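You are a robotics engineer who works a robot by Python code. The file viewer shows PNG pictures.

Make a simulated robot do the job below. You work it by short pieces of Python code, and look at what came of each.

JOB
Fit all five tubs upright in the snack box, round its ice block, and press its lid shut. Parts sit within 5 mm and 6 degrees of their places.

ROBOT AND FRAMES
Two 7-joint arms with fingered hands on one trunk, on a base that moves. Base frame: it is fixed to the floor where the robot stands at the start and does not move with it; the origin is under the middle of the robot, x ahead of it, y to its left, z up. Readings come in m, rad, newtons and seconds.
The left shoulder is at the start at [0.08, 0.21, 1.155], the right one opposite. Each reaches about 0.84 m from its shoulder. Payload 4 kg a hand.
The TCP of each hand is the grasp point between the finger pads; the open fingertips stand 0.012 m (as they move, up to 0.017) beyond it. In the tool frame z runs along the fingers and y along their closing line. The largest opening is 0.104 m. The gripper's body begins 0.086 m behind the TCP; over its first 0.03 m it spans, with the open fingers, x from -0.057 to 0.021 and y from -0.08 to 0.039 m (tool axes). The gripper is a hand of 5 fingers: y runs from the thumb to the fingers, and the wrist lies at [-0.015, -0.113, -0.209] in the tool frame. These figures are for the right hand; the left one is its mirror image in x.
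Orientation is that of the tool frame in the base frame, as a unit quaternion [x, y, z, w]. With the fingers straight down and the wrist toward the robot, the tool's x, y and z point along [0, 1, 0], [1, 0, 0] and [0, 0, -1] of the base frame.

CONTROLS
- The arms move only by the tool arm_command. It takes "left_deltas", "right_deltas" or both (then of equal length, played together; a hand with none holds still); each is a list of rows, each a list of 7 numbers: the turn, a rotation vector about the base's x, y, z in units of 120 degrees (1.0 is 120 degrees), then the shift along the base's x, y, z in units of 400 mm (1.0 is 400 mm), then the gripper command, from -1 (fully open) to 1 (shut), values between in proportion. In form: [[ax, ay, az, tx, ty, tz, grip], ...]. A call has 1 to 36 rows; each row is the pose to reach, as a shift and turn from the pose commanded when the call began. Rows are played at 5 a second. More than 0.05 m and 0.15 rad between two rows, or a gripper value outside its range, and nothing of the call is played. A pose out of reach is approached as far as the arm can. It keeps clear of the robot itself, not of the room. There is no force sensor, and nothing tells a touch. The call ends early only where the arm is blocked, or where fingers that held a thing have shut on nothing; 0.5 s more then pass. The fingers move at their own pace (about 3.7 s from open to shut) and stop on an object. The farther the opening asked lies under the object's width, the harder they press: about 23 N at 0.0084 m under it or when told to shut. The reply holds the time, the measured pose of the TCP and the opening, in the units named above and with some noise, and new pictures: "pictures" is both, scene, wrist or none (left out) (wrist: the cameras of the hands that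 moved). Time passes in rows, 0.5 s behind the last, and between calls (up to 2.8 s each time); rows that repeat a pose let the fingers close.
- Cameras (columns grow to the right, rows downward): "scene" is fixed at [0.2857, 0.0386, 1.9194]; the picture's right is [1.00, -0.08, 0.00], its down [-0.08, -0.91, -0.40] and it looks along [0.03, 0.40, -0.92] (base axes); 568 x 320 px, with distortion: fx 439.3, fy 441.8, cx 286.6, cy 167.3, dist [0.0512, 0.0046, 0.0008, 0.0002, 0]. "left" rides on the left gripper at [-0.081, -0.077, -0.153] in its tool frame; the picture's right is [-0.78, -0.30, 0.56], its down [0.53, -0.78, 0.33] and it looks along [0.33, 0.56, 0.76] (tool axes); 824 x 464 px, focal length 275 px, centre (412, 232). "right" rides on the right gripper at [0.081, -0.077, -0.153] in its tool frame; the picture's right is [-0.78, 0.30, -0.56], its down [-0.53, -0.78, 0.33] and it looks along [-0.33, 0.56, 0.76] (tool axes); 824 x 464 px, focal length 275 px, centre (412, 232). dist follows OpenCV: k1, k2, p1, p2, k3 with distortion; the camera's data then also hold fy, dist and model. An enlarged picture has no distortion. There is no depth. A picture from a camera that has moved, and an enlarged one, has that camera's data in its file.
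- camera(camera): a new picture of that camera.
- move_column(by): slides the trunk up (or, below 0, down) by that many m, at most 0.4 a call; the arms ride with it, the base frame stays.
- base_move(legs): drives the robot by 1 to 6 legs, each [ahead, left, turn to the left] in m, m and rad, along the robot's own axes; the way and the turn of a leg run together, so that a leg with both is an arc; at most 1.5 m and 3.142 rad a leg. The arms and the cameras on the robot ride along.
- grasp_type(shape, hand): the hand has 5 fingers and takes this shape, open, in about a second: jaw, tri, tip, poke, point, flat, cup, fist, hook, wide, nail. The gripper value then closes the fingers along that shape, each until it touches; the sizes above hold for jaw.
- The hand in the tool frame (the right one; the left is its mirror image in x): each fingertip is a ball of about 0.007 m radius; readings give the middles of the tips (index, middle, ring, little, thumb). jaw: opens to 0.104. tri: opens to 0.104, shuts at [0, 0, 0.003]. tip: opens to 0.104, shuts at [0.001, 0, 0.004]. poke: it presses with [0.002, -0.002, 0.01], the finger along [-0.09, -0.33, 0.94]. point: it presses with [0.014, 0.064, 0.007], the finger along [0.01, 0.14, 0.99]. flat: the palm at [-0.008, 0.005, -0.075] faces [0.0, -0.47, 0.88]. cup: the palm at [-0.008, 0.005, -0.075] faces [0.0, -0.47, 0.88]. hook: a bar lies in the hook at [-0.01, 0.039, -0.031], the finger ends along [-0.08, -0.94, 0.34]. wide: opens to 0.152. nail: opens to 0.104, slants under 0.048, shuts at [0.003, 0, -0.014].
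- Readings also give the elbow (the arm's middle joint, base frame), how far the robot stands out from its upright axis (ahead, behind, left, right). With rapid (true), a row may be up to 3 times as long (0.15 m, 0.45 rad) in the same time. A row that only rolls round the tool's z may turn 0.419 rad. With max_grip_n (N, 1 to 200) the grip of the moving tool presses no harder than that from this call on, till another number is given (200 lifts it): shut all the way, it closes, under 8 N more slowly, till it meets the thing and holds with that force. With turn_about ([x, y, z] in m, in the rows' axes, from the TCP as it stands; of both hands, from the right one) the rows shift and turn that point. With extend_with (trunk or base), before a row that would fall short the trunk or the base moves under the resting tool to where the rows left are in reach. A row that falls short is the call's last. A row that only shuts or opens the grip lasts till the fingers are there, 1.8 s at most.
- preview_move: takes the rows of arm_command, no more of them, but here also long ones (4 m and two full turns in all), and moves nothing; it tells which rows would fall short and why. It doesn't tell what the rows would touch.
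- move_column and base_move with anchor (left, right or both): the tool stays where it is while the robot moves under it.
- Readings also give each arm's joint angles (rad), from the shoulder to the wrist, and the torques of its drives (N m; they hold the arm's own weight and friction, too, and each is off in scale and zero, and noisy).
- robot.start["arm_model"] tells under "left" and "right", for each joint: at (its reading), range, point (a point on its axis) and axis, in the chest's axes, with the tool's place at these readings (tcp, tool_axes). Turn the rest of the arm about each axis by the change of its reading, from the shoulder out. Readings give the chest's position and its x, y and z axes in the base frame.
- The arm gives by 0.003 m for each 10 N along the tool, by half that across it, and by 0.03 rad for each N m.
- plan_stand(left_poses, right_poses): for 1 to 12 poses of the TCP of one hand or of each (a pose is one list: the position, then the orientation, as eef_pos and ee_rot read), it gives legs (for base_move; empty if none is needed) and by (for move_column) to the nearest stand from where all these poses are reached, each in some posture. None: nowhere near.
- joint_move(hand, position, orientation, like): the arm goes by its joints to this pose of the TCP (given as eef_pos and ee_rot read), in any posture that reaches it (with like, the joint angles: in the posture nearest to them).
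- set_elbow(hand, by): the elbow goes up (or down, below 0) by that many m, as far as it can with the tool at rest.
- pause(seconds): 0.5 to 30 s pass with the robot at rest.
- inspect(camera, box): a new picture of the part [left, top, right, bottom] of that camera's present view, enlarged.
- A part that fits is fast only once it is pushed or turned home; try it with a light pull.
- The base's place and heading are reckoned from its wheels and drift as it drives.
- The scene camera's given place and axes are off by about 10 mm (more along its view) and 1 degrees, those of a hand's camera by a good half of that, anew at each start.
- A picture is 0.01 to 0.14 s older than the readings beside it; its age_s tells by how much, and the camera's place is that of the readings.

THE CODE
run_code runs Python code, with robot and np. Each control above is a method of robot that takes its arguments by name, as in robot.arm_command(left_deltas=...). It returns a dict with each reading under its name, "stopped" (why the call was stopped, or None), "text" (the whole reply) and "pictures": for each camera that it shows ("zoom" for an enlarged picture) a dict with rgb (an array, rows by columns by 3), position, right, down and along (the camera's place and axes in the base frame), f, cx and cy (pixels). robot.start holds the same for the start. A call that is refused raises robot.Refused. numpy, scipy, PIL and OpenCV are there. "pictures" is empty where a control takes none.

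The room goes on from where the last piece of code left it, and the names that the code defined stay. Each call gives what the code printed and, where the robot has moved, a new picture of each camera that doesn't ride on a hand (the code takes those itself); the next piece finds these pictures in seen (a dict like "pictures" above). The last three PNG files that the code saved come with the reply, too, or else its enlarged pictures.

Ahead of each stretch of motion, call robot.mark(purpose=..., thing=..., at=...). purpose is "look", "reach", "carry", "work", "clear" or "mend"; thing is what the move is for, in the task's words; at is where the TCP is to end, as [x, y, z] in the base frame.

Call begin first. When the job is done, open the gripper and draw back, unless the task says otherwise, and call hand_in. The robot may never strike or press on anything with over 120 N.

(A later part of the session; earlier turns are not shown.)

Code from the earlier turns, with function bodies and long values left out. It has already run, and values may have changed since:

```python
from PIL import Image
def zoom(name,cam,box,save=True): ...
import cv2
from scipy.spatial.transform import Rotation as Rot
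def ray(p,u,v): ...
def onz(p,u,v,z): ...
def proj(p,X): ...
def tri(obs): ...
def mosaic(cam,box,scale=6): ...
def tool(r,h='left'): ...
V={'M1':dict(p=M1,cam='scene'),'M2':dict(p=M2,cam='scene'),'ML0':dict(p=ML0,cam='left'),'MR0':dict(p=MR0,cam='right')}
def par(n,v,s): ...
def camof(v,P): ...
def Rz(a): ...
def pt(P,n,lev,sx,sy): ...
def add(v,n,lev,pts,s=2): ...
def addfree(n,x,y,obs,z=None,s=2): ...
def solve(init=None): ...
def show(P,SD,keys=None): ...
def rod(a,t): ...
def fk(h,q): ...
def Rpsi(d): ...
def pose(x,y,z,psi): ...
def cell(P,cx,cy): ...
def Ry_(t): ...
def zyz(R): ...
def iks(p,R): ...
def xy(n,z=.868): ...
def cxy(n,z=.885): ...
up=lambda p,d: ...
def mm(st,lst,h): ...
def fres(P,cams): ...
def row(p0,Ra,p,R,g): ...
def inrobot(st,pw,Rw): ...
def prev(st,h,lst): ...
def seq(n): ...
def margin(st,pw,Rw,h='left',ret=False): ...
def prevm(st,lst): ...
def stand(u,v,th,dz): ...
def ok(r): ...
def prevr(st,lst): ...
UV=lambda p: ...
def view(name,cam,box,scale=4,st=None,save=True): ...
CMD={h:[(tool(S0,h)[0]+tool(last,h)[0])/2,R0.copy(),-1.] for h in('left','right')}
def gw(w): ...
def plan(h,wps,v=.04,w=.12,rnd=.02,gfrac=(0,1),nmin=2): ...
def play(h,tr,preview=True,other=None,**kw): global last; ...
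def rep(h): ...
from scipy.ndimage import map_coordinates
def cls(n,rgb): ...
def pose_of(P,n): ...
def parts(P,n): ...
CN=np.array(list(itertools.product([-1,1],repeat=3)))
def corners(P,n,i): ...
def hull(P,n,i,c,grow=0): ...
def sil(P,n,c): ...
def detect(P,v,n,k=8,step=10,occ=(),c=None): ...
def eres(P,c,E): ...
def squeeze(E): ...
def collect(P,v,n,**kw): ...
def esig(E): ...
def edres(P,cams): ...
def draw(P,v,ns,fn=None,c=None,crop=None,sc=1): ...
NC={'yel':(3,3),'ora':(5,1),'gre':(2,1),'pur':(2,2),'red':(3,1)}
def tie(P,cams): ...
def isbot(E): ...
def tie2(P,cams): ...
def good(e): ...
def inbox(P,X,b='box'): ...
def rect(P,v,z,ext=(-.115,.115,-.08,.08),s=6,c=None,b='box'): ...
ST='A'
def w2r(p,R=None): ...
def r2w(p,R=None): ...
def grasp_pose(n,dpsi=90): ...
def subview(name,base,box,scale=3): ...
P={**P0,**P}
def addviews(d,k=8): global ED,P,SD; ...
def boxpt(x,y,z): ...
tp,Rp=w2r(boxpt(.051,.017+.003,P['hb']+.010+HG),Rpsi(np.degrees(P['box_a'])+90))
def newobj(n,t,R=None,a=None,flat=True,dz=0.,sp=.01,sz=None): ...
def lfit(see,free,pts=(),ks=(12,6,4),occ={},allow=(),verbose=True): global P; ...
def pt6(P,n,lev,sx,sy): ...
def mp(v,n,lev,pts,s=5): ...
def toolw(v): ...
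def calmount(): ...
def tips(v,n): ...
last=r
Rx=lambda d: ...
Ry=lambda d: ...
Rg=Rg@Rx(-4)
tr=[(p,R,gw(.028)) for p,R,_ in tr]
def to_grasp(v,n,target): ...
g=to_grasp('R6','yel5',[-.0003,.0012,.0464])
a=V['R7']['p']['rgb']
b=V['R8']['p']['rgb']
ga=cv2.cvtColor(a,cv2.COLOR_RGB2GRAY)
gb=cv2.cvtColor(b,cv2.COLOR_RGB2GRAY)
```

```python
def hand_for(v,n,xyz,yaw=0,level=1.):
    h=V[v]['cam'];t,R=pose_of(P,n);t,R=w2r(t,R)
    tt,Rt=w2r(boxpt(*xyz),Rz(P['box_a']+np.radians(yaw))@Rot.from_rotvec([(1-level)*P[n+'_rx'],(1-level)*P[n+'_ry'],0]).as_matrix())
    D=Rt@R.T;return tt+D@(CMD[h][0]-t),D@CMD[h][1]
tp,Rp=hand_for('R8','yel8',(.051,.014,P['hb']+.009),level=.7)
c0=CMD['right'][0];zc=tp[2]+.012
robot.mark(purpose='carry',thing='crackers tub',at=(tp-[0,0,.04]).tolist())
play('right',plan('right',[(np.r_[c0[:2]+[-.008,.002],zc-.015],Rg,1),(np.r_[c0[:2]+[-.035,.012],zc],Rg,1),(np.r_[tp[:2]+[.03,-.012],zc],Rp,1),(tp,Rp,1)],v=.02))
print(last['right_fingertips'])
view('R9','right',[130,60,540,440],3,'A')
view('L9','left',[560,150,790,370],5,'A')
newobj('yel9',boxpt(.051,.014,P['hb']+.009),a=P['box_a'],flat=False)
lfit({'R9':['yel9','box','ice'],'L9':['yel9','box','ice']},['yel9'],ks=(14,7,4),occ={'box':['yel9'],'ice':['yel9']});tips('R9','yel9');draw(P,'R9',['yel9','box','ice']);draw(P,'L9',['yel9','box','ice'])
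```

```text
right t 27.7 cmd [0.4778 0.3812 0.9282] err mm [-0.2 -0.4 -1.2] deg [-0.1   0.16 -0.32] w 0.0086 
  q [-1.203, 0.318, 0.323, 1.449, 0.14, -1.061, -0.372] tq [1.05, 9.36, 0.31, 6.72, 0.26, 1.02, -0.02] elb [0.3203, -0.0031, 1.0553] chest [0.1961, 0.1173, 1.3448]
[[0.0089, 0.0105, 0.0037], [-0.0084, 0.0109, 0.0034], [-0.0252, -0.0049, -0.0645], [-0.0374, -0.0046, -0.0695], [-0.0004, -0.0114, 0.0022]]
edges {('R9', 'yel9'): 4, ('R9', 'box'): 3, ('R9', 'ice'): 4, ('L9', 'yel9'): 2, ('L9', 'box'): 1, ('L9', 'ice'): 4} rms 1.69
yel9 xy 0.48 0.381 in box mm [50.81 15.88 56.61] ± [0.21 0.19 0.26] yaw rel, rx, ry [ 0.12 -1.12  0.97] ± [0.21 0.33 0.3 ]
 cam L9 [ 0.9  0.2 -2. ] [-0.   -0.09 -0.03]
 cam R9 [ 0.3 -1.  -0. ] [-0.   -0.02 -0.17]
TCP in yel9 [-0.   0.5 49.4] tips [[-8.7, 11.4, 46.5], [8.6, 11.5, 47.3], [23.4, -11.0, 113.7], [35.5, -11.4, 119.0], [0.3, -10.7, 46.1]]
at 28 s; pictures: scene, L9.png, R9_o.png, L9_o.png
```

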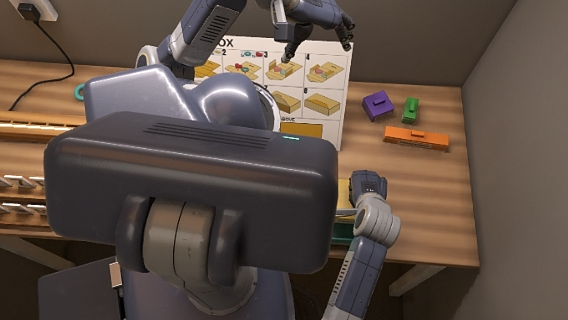

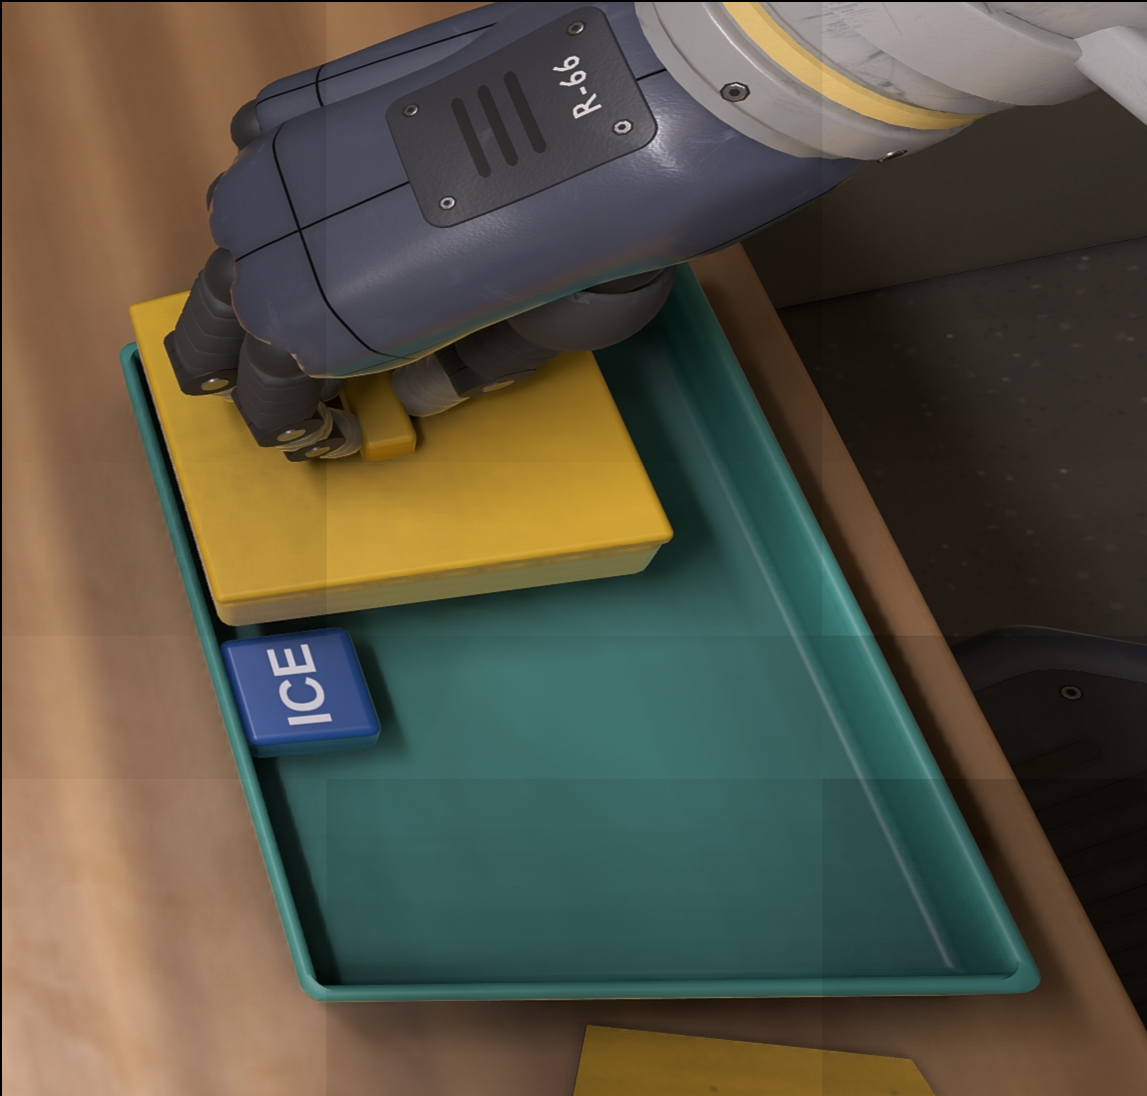

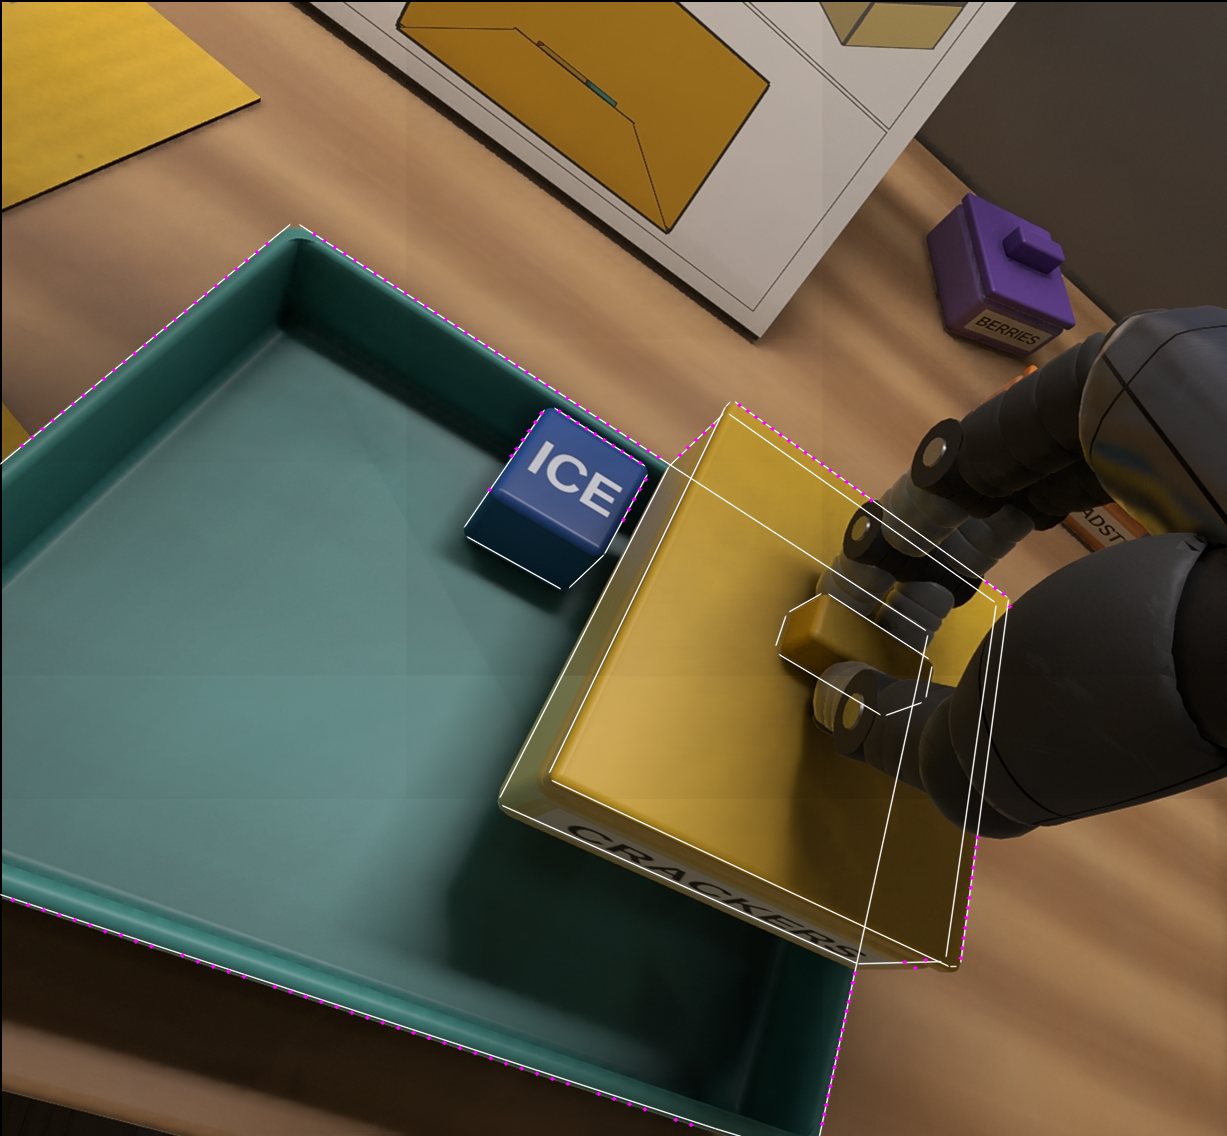

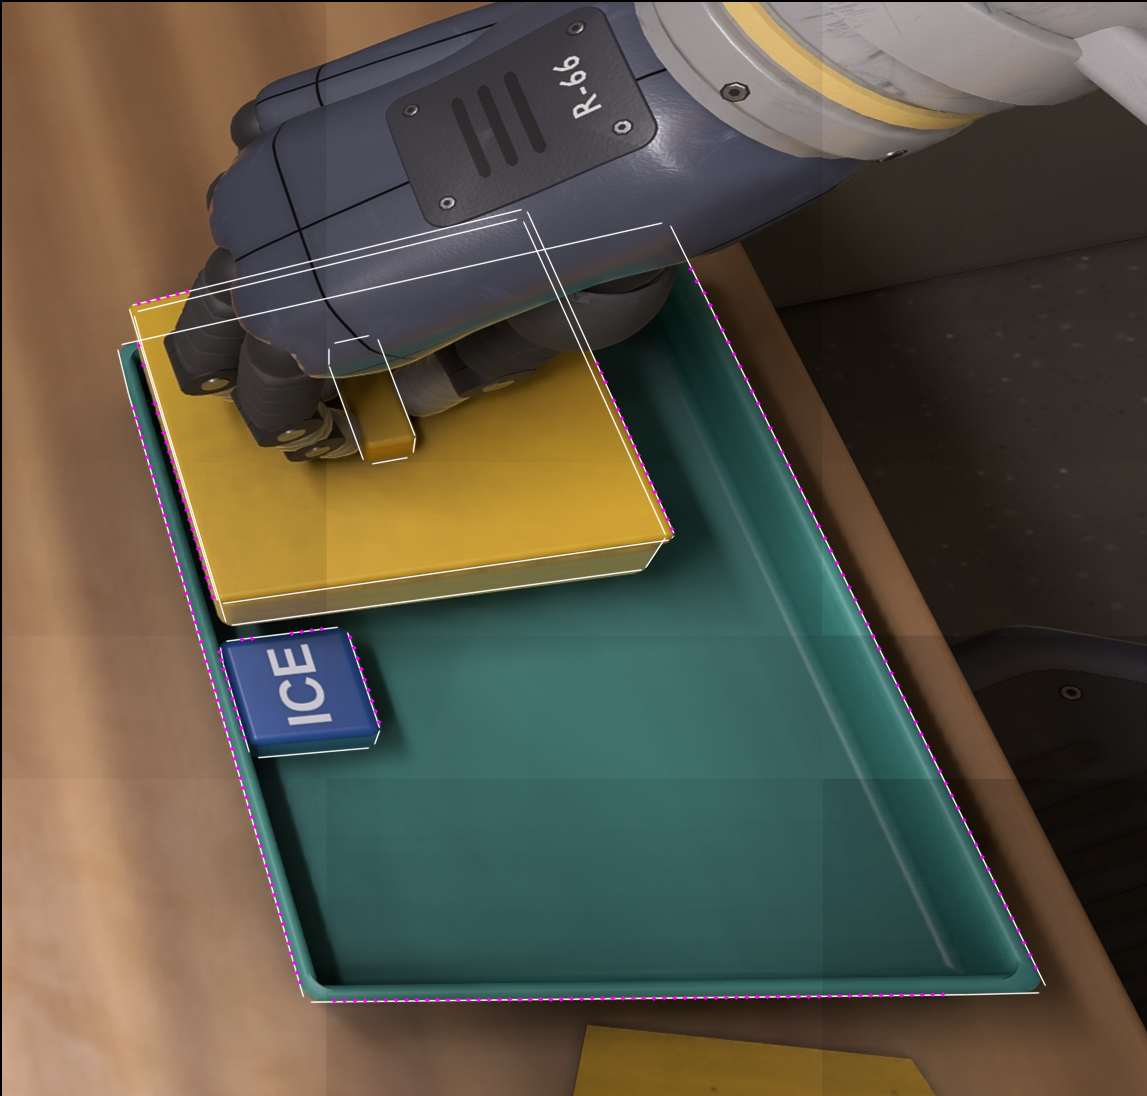

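```python
def detect(P,v,n,k=8,step=10,occ=(),c=None):
    c=c or camof(V[v],P);im=c['rgb'].astype(np.float32);h,w=im.shape[:2];out=[];kind=n[:3]
    Hs=[hull(P,n,i,c) for i in range(len(parts(P,n)))];Ho=[hull(P,m,i,c,.0015) for m in occ for i in range(len(parts(P,m)))]
    for i,a,b,A,B,nn in sil(P,n,c):
        if CN[a][2]!=CN[b][2] and kind!='ice': continue
        ua,ub=proj(c,[A,B]);Ln=np.linalg.norm(ub-ua)
        if Ln<14: continue
        e=(ub-ua)/Ln;nv=np.array([-e[1],e[0]]);nv*=np.sign(nv@(proj(c,A+nn*.001)[0]-ua))
        mg=max(4,Ln*(.005 if kind in('box','lid') else .002)/np.linalg.norm(B-A));pts=[]
        for s in np.linspace(mg,Ln-mg,min(100,max(2,int(Ln/step)))):
            q=ua+e*s
            if not(k+8<q[0]<w-k-8 and k+8<q[1]<h-k-8): continue
            if any(cv2.pointPolygonTest(H,(float(q[0]),float(q[1])),True)>-1. for j,H in enumerate(Hs) if j!=i): continue
            if any(cv2.pointPolygonTest(H,(float(q[0]),float(q[1])),True)>0 for H in Ho): continue
            ts=np.arange(-k-5,k+5.01,.5);g=q+ts[:,None,None]*nv+np.array([-1.5,0,1.5])[None,:,None]*e
            pr=np.stack([map_coordinates(im[...,ch],[g[...,1],g[...,0]],order=1).mean(1) for ch in range(3)],1)
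            ms=[cls(kind,pr)]
            if kind in NC: ms+=[~cls(o,pr) for o in('box','ice','pur','gre') if o!=kind]
            for mi,m in enumerate(ms):
                cand=[j for j in range(9,len(ts)-10) if m[j] and not m[j+1] and m[j-7:j-2].mean()>.7 and m[j+3:j+9].mean()<.3]
                if not cand: continue
                j=min(cand,key=lambda j:abs(ts[j]));ci=pr[j-7:j-4].mean(0);co=pr[j+5:j+8].mean(0)
                if (cls('hand',co[None])[0] if mi==0 else (ci.max()-ci.min())<.17*ci.max()) or np.linalg.norm(ci-co)<20: continue
                al=np.clip((pr[j-5:j+7]-co)@(ci-co)/((ci-co)@(ci-co)),0,1)
                pts.append(q+nv*(ts[j-5]-.25+.5*al.sum()));break
        if len(pts)>=3: out.append((v,n,i,a,b,np.array(pts)))
    return out
def good(e):
    v,n=e[:2]
    if n=='ice' or not isbot(e): return True
    if n[:3]!='box': return False
    c=camof(V[v],P);X,r=corners(P,n,0);o=c['position'];nn=np.cross(X[e[3]]-o,X[e[4]]-o);return abs(nn[2])/np.linalg.norm(nn)<.25
def resid(see,occ={},allow=()):
    for v in see:
        for n in see[v]: print(v,n,[(e[2],(CN[e[3]]+CN[e[4]]).__floordiv__(2).tolist(),eres(P,camof(V[v],P),e).round(1).tolist()) for e in collect(P,v,n,k=4,occ=occ.get(n,[])) if good(e) or n in allow])
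see={'R9':['yel9','box','ice'],'L9':['yel9','box','ice']};oc={'box':['yel9'],'ice':['yel9']}
lfit(see,['yel9'],ks=(8,5,4),occ=oc,allow=['yel9']);tips('R9','yel9');resid(see,oc,['yel9']);draw(P,'R9',see['R9'])
```

```text
edges {('R9', 'yel9'): 4, ('R9', 'box'): 4, ('R9', 'ice'): 4, ('L9', 'yel9'): 4, ('L9', 'box'): 3, ('L9', 'ice'): 3} rms 1.09
yel9 xy 0.4795 0.3808 in box mm [50.29 15.59 57.14] ± [0.21 0.17 0.25] yaw rel, rx, ry [-0.32 -1.51  0.67] ± [0.17 0.33 0.32]
 cam L9 [ 0.8 -0.1 -1.8] [ 0.04 -0.1  -0.06]
 cam R9 [ 0.8 -0.2 -0.1] [-0.1   0.04 -0.04]
TCP in yel9 [ 0.8  1.2 48.6] tips [[-8.0, 12.0, 45.8], [9.3, 12.3, 46.4], [24.8, -10.4, 112.7], [36.9, -10.7, 117.9], [1.3, -9.9, 45.2]]
R9 yel9 [(0, [1, 0, 1], [-0.1, -0.2]), (0, [0, 1, 1], [-0.2, 0.8]), (1, [0, -1, -1], [2.7, 2.2]), (1, [-1, 0, -1], [-0.6, 1.3])]
R9 box [(0, [1, 0, 1], [0.2, 0.2]), (0, [0, -1, -1], [0.1, 0.3]), (0, [-1, 0, 1], [-1.1, -0.9]), (0, [0, 1, 1], [0.3, 0.3])]
R9 ice [(0, [1, 0, 1], [-0.0, 0.2]), (0, [-1, 0, -1], [1.7, 1.4, 0.6]), (0, [-1, 1, 0], [1.5, 0.8]), (0, [0, 1, 1], [0.4, 0.4])]
L9 yel9 [(0, [0, 1, -1], [3.8, 2.5]), (0, [1, 0, 1], [0.3, 0.7]), (0, [0, -1, 1], [-0.6, 0.6]), (1, [-1, 0, -1], [1.2, 0.3])]
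L9 box [(0, [-1, 0, -1], [-0.4, 0.5]), (0, [0, 1, -1], [-0.5, -0.3]), (0, [0, -1, 1], [-0.0, -0.2])]
L9 ice [(0, [0, 1, -1], [1.1, 1.0]), (0, [1, 0, 1], [-0.5, 0.0]), (0, [0, -1, 1], [1.0, 1.3])]
at 28 s; pictures: R9_o.png
```

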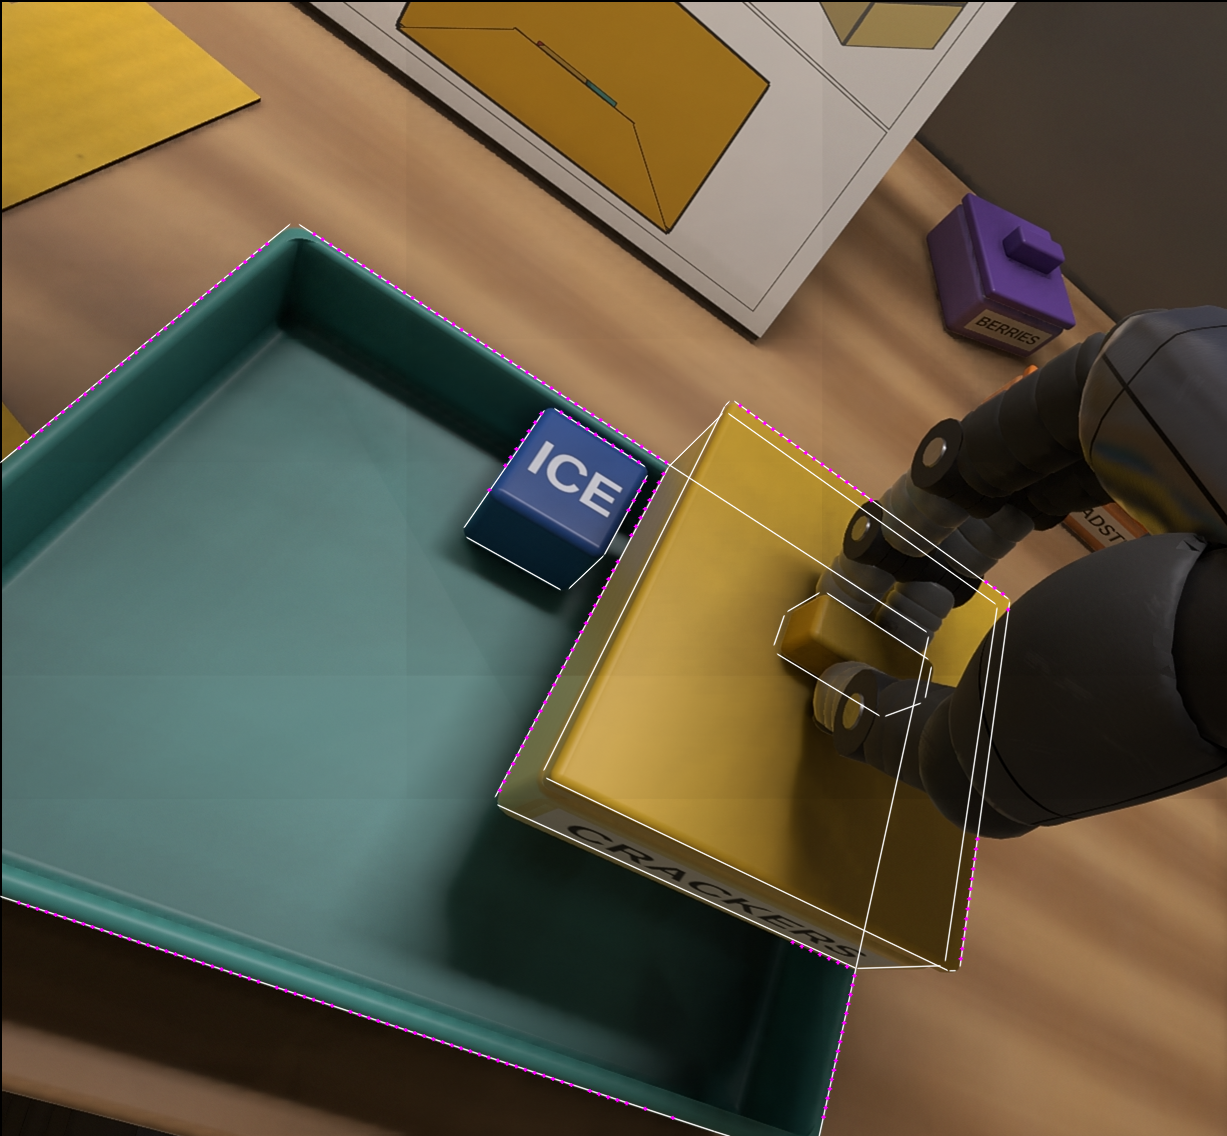

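```python
P['yel9_a']+=np.radians(.15)
t1,R1=hand_for('R9','yel9',(.0506,.0156,.052),level=.7)
t2,R2=hand_for('R9','yel9',(.0506,.0162,.0205),level=.7)
robot.mark(purpose='carry',thing='crackers tub',at=(t2-[0,0,.003]).tolist())
play('right',plan('right',[(t1,R1,1),(t2,R2,1)],v=.007,rnd=.002))
view('R10','right',[130,40,540,440],3,'A',save=False)
view('L10','left',[560,150,790,370],5,'A')
newobj('yel10',boxpt(.0506,.0162,.0205),a=P['box_a'],flat=False)
see={'R10':['yel10','box','ice'],'L10':['yel10','box','ice']};oc={'box':['yel10'],'ice':['yel10'],'yel10':['ice']}
lfit(see,['yel10'],ks=(12,6,4),occ=oc,allow=['yel10']);tips('R10','yel10');resid(see,oc,['yel10']);draw(P,'R10',see['R10'])
```

```text
right t 29.7 cmd [0.4776 0.3809 0.8917] err mm [-1.1 -0.3 -1.6] deg [-0.07  0.25 -0.16] w 0.0086 
  q [-1.197, 0.276, 0.316, 1.365, 0.176, -0.923, -0.408] tq [1.11, 8.89, 0.23, 6.35, 0.23, 1.13, 0.0] elb [0.3152, -0.0152, 1.0524] chest [0.1961, 0.1172, 1.3448]
edges {('R10', 'yel10'): 4, ('R10', 'box'): 4, ('R10', 'ice'): 2, ('L10', 'yel10'): 3, ('L10', 'box'): 4, ('L10', 'ice'): 2} rms 1.38
yel10 xy 0.4789 0.3802 in box mm [49.81 14.93 20.54] ± [0.22 0.25 0.29] yaw rel, rx, ry [-0.19 -0.46 -0.04] ± [0.27 0.32 0.36]
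 cam R10 [ 0.2 -0.5  0.9] [ 0.06  0.1  -0.07]
 cam L10 [ 0.5  0.2 -1.1] [ 0.02 -0.1  -0.04]
TCP in yel10 [ 1.1  0.6 48.9] tips [[-7.8, 11.5, 46.2], [9.5, 11.8, 46.7], [25.7, -11.1, 112.7], [37.8, -11.3, 117.8], [1.5, -10.5, 45.5]]
R10 yel10 [(0, [1, 0, 1], [0.1, 0.1]), (0, [0, 1, 1], [0.2, 0.1]), (1, [0, -1, -1], [4.2, 3.2]), (1, [-1, 0, -1], [1.1, 1.0, 0.7])]
R10 box [(0, [1, 0, 1], [0.5, 0.7]), (0, [0, -1, -1], [-5.4, -3.8]), (0, [-1, 0, 1], [-0.2, -0.1]), (0, [0, 1, 1], [0.4, -0.6])]
R10 ice [(0, [-1, 1, 0], [0.8, -0.0]), (0, [0, 1, 1], [-0.4, -0.7])]
L10 yel10 [(0, [1, 0, 1], [0.5, 1.2]), (0, [0, -1, 1], [-2.0, -0.0]), (1, [-1, 0, -1], [1.1, -0.4])]
L10 box [(0, [-1, 0, -1], [0.2, 1.1]), (0, [0, 1, -1], [-0.1, 0.1]), (0, [1, 0, 1], [-0.4, -0.3]), (0, [0, -1, 1], [0.2, 0.1])]
L10 ice [(0, [0, 1, -1], [1.5, 1.5]), (0, [0, -1, 1], [1.0, 0.7])]
at 30 s; pictures: scene, L10.png, R10_o.png
```

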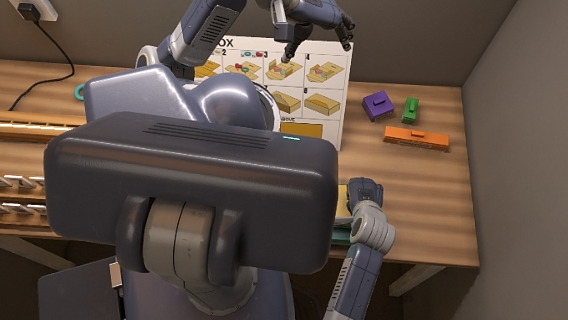

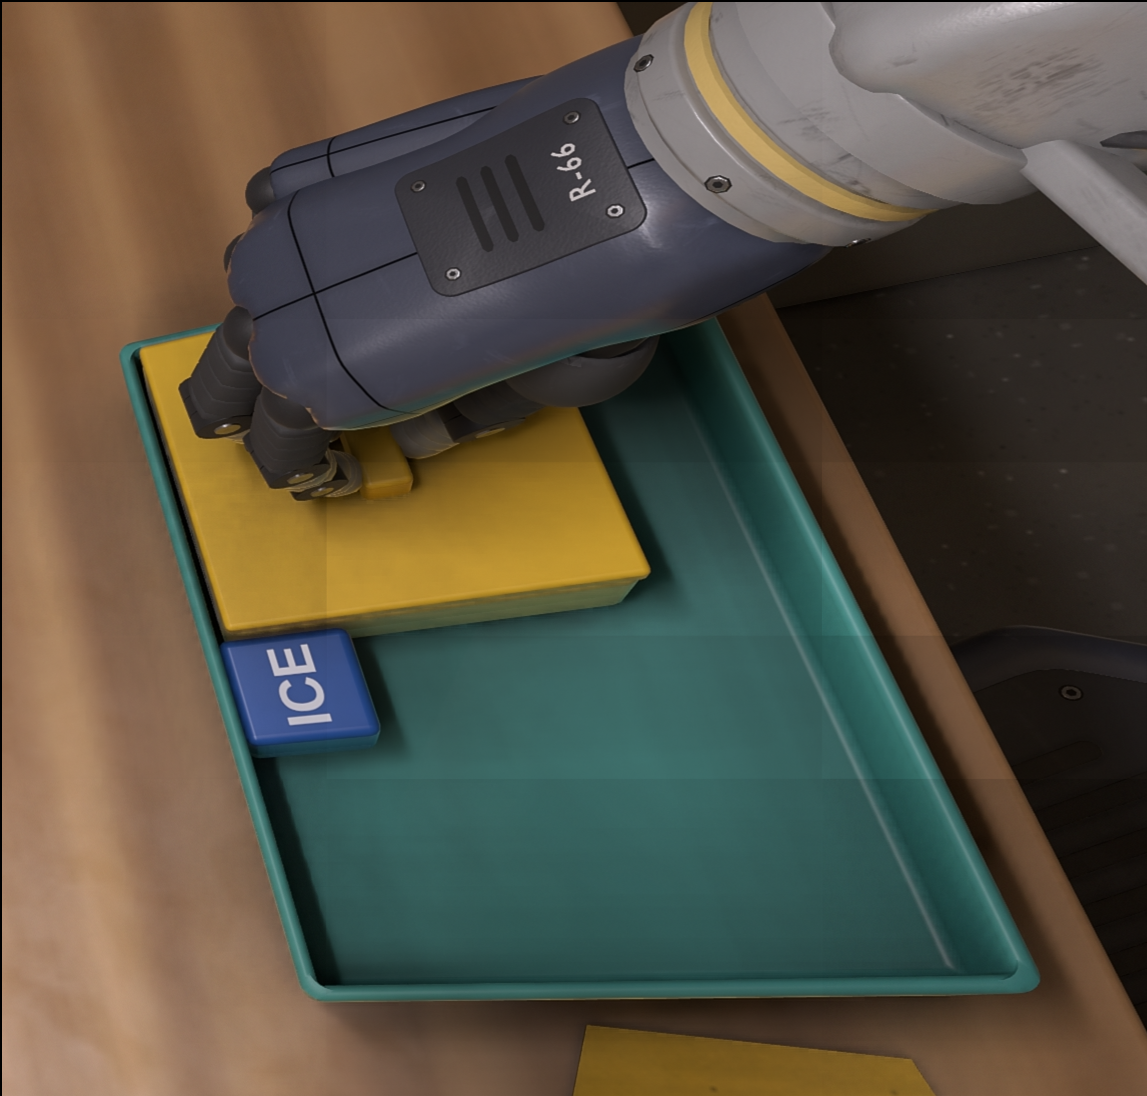

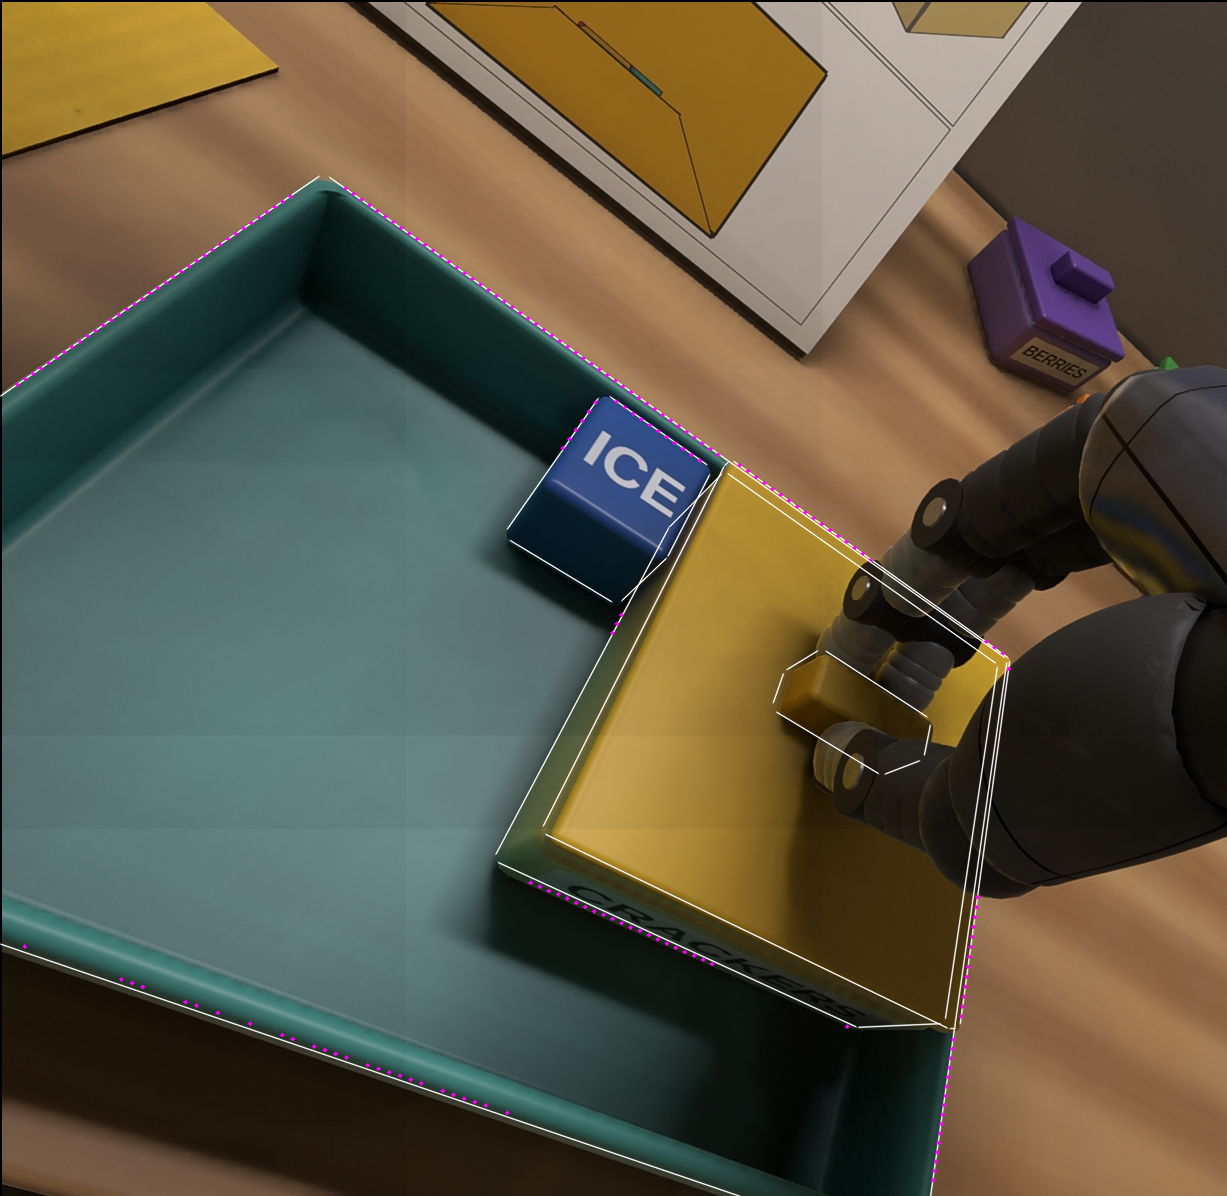

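```python
def bshift(h,d): return CMD[h][0]+Rz(P['box_a']-P[ST+'_a'])@np.array(d)/1000
R2=CMD['right'][1]
a1=bshift('right',[.9,2.3,-1]);a2=bshift('right',[.9,2.4,-3]);a3=bshift('right',[.9,2.4,-4.3])
robot.mark(purpose='carry',thing='crackers tub',at=a3.tolist())
play('right',[(a1,R2,1),(a2,R2,1),(a3,R2,1)])
view('R11','right',[130,40,540,440],3,'A',save=False)
view('L11','left',[560,150,790,370],5,'A')
newobj('yel11',boxpt(.0507,.0173,.017),a=P['box_a'],flat=False)
def good(e):
    v,n=e[:2]
    if n=='ice' or not isbot(e): return True
    if n[:3]!='box': return False
    c=camof(V[v],P);X,r=corners(P,n,0);o=c['position'];nn=np.cross(X[e[3]]-o,X[e[4]]-o);return abs(nn[2])/np.linalg.norm(nn)<.03
see={'R11':['yel11','box','ice'],'L11':['yel11','box','ice']};oc={'box':['yel11'],'ice':['yel11'],'yel11':['ice']}
lfit(see,['yel11'],ks=(12,6,4),occ=oc,allow=['yel11']);tips('R11','yel11');resid(see,oc,['yel11'])
def diff(a,b):
    ga,gb=[cv2.cvtColor(V[x]['p']['rgb'],cv2.COLOR_RGB2GRAY) for x in(a,b)]
    Image.fromarray(np.clip(np.stack([ga,gb,gb],-1)*1.4,0,255).astype(np.uint8)).save('d.png')
diff('R10','R11')
```

```text
right t 30.4 cmd [0.4789 0.3831 0.8874] err mm [-0.7  0.4  1.3] deg [-0.08  0.13 -0.16] w 0.0086 
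  q [-1.192, 0.286, 0.314, 1.344, 0.176, -0.913, -0.415] tq [1.12, 8.38, 0.07, 4.82, 0.08, 1.0, -0.06] elb [0.3181, -0.0119, 1.0545] chest [0.1963, 0.1155, 1.3459]
edges {('R11', 'yel11'): 3, ('R11', 'box'): 4, ('R11', 'ice'): 3, ('L11', 'yel11'): 4, ('L11', 'box'): 3, ('L11', 'ice'): 2} rms 1.06
yel11 xy 0.4808 0.3825 in box mm [51.27 17.49 18.47] ± [0.35 0.18 0.3 ] yaw rel, rx, ry [-0.28 -1.12 -0.06] ± [0.21 0.37 0.32]
 cam R11 [ 1.5 -0.5  0.7] [-0.01 -0.   -0.02]
 cam L11 [ 0.4 -0.2 -2.2] [-0.01 -0.01  0.01]
TCP in yel11 [ 0.9  0.7 48.9] tips [[-8.0, 11.5, 46.4], [10.1, 11.2, 45.6], [25.5, -11.6, 112.7], [37.6, -11.9, 117.8], [1.3, -10.4, 45.4]]
R11 yel11 [(0, [1, 0, 1], [-0.5, 0.5]), (0, [0, 1, 1], [0.1, 0.2]), (1, [0, -1, -1], [1.8, 3.6])]
R11 box [(0, [1, 0, 1], [0.4, 0.4]), (0, [0, -1, -1], [-2.0, -0.5]), (0, [-1, 0, 1], [-0.4, -0.3]), (0, [0, 1, 1], [0.8, -0.3])]
R11 ice [(0, [-1, 0, -1], [1.8, 0.9, 0.1]), (0, [-1, 1, 0], [1.5, 0.2]), (0, [0, 1, 1], [-0.1, -0.4])]
L11 yel11 [(0, [0, 1, -1], [1.9, 0.9]), (0, [1, 0, 1], [0.5, 0.4]), (0, [0, -1, 1], [-0.0, 0.4]), (1, [-1, 0, -1], [1.0, 1.0])]
L11 box [(0, [-1, 0, -1], [-0.3, 0.5]), (0, [0, 1, -1], [-0.9, -0.5]), (0, [0, -1, 1], [0.0, -0.4])]
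L11 ice [(0, [0, 1, -1], [0.6, 0.5]), (0, [0, -1, 1], [0.7, 1.6])]
at 30 s; pictures: scene, L11.png, d.png
```

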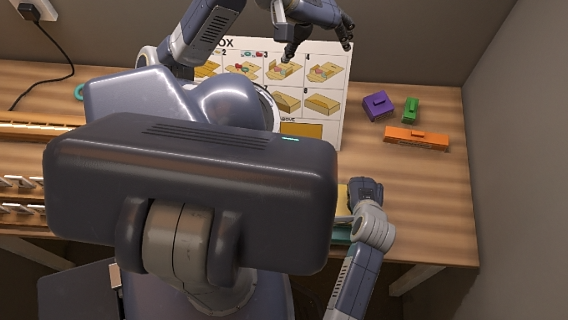

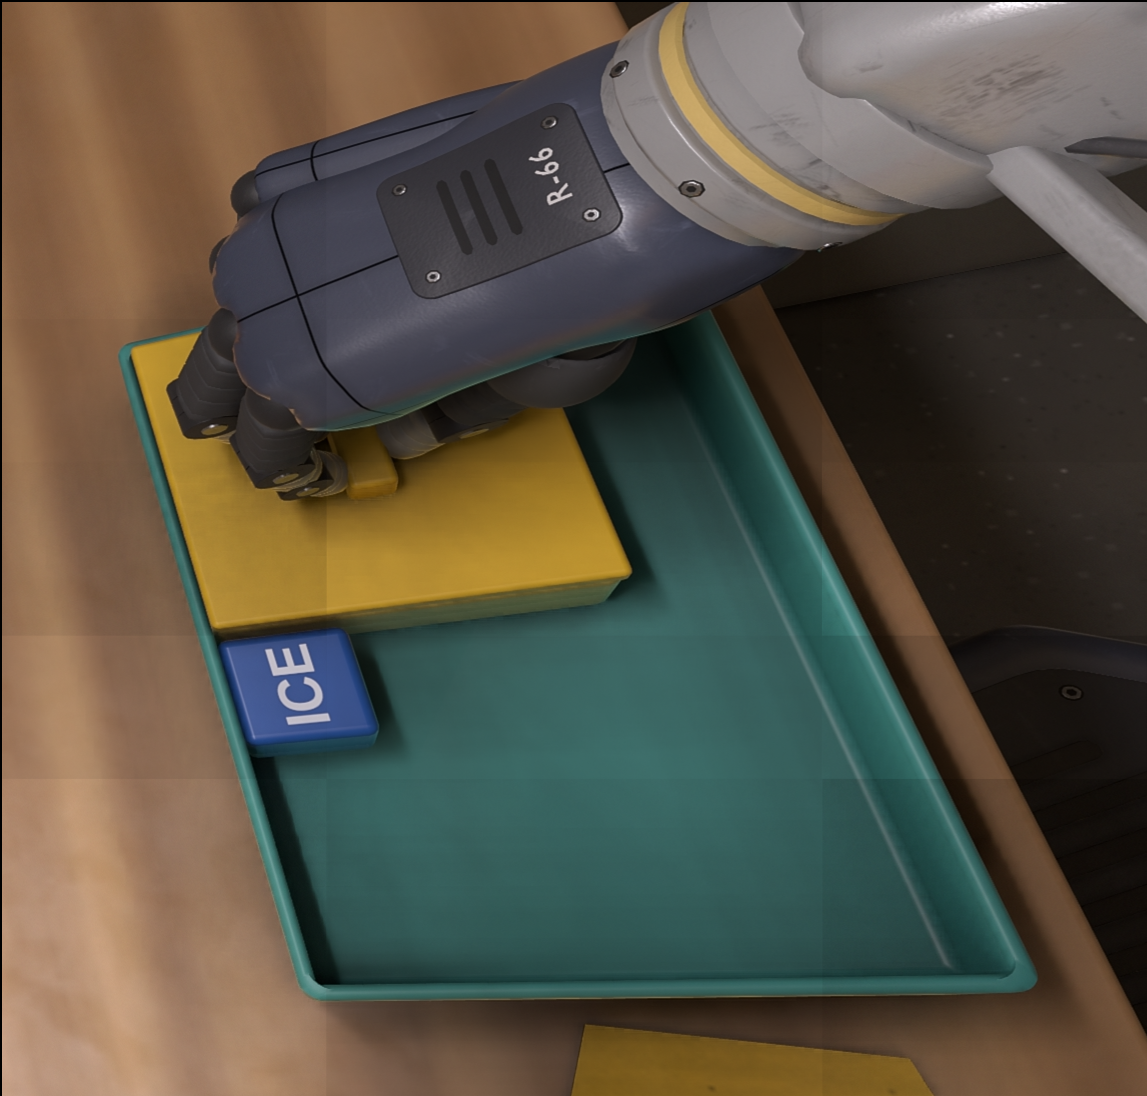

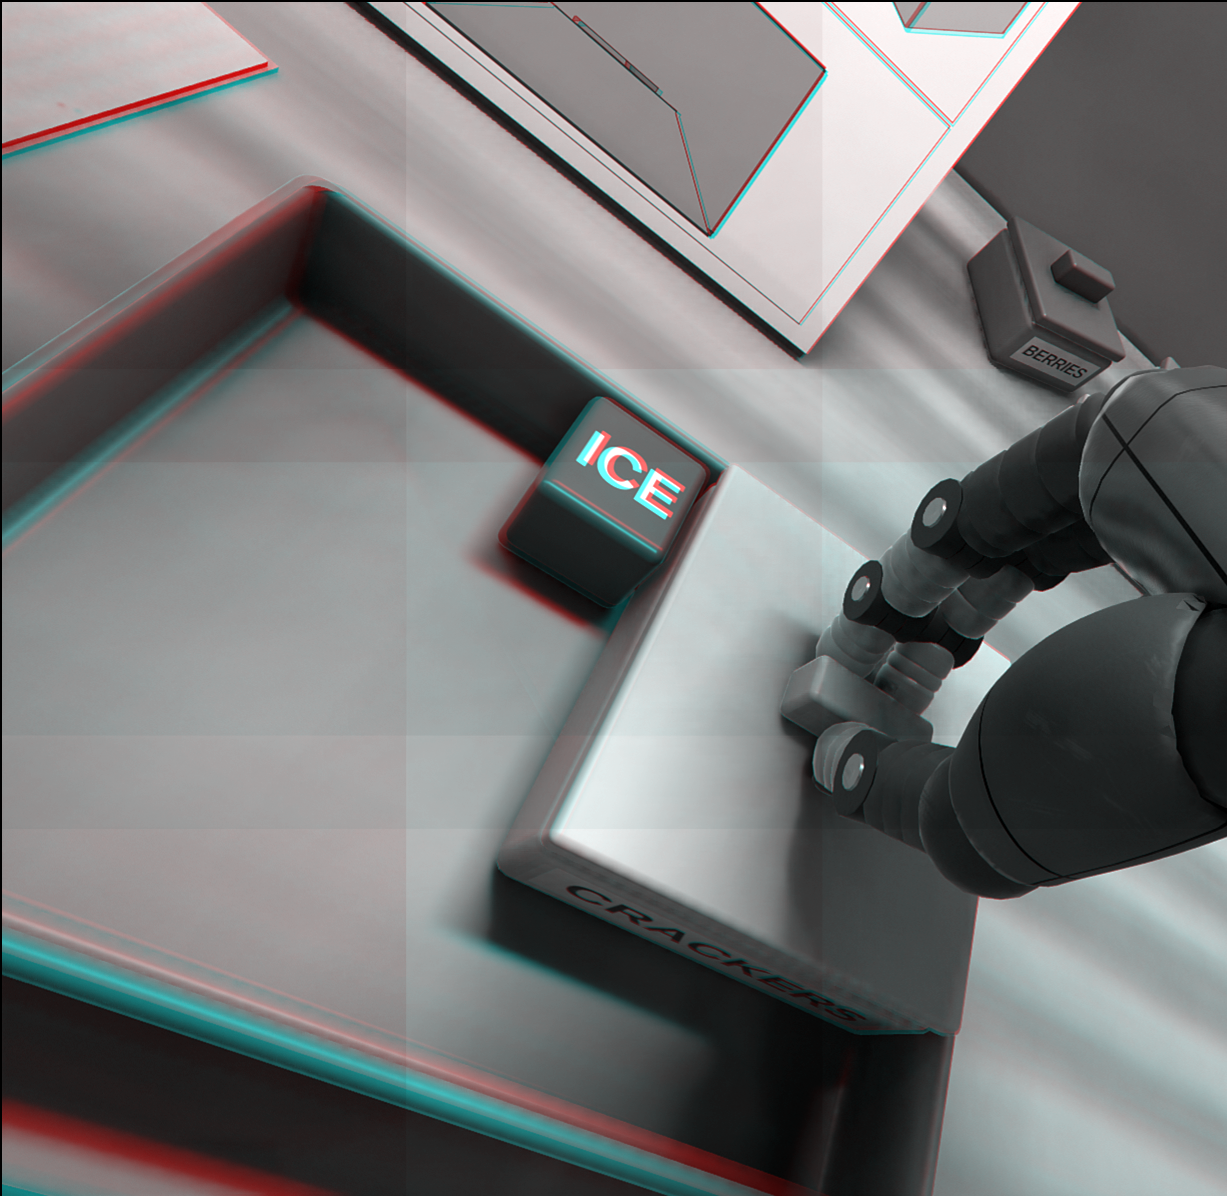

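```python
park=np.array([.585,.115,1.0])
robot.mark(purpose='clear',thing='crackers tub',at=park.tolist())
c0,R2,_=CMD['right']
tr=[(c0,R2,gw(.024))];CMD['right'][2]=gw(.024)
tr+=plan('right',[(up(c0,.04),R2,gw(.03)),(up(c0,.075)+[.02,-.04,0],R2,gw(.036)),(park,Rpsi(92),gw(.06))],v=.035,rnd=.015)
play('right',tr)
view('R12','right',[230,0,540,230],4,'A')
view('L12','left',[560,150,790,370],5,'A')
newobj('yelB',boxpt(.0512,.0175,.018),a=P['box_a'],dz=.018,sz=.001)
see={'R12':['yelB','box','ice'],'L12':['yelB','box','ice']};oc={'box':['yelB'],'ice':['yelB'],'yelB':['ice']}
lfit(see,['yelB'],ks=(12,6,4),occ=oc);resid(see,oc)
Image.fromarray(rect(P,'L12',.0535)).save('a.png')
```

```text
right t 34.4 cmd [0.585 0.115 1.   ] err mm [-1.  -2.3 -1.3] deg [ 0.   -0.11 -0.05] w 0.0598 
  q [-0.646, 0.272, 0.653, 1.843, 0.504, -1.909, -1.218] tq [1.14, 6.8, -0.05, 4.08, 0.61, 0.31, 0.0] elb [0.3476, -0.0226, 1.0515] chest [0.197, 0.1154, 1.3441]
edges {('R12', 'yelB'): 2, ('R12', 'box'): 2, ('R12', 'ice'): 3, ('L12', 'yelB'): 2, ('L12', 'box'): 4, ('L12', 'ice'): 2} rms 0.77
yelB xy 0.4815 0.3828 in box mm [51.91 17.98 18.13] ± [0.17 0.15 0.24] yaw rel, rx, ry [-0.02 -0.    0.  ] ± [0.13 0.   0.  ]
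 cam R12 [-0.5 -0.4  0.2] [-0.01  0.13  0.03]
 cam L12 [ 0.2  0.2 -0.9] [-0.02 -0.02  0.01]
R12 yelB [(0, [-1, 0, 1], [-0.0, 0.0]), (0, [0, 1, 1], [0.1, -0.0])]
R12 box [(0, [-1, 0, 1], [-0.1, -0.3]), (0, [0, 1, 1], [-0.3, -0.9])]
R12 ice [(0, [-1, -1, 0], [1.0, -0.8, -1.3]), (0, [-1, 0, 1], [0.5, 0.5, 0.6]), (0, [0, 1, 1], [0.4, 0.3])]
L12 yelB [(0, [1, 0, 1], [-0.1, 0.1]), (0, [0, -1, 1], [0.0, -0.0])]
L12 box [(0, [-1, 0, -1], [-0.2, 0.9]), (0, [0, 1, -1], [-0.0, 0.5]), (0, [1, 0, 1], [0.4, -0.2]), (0, [0, -1, 1], [-0.2, 0.1])]
L12 ice [(0, [0, 1, -1], [1.6, 1.7]), (0, [0, -1, 1], [0.6, 0.5])]
at 34 s; pictures: scene, R12.png, L12.png, a.png
```

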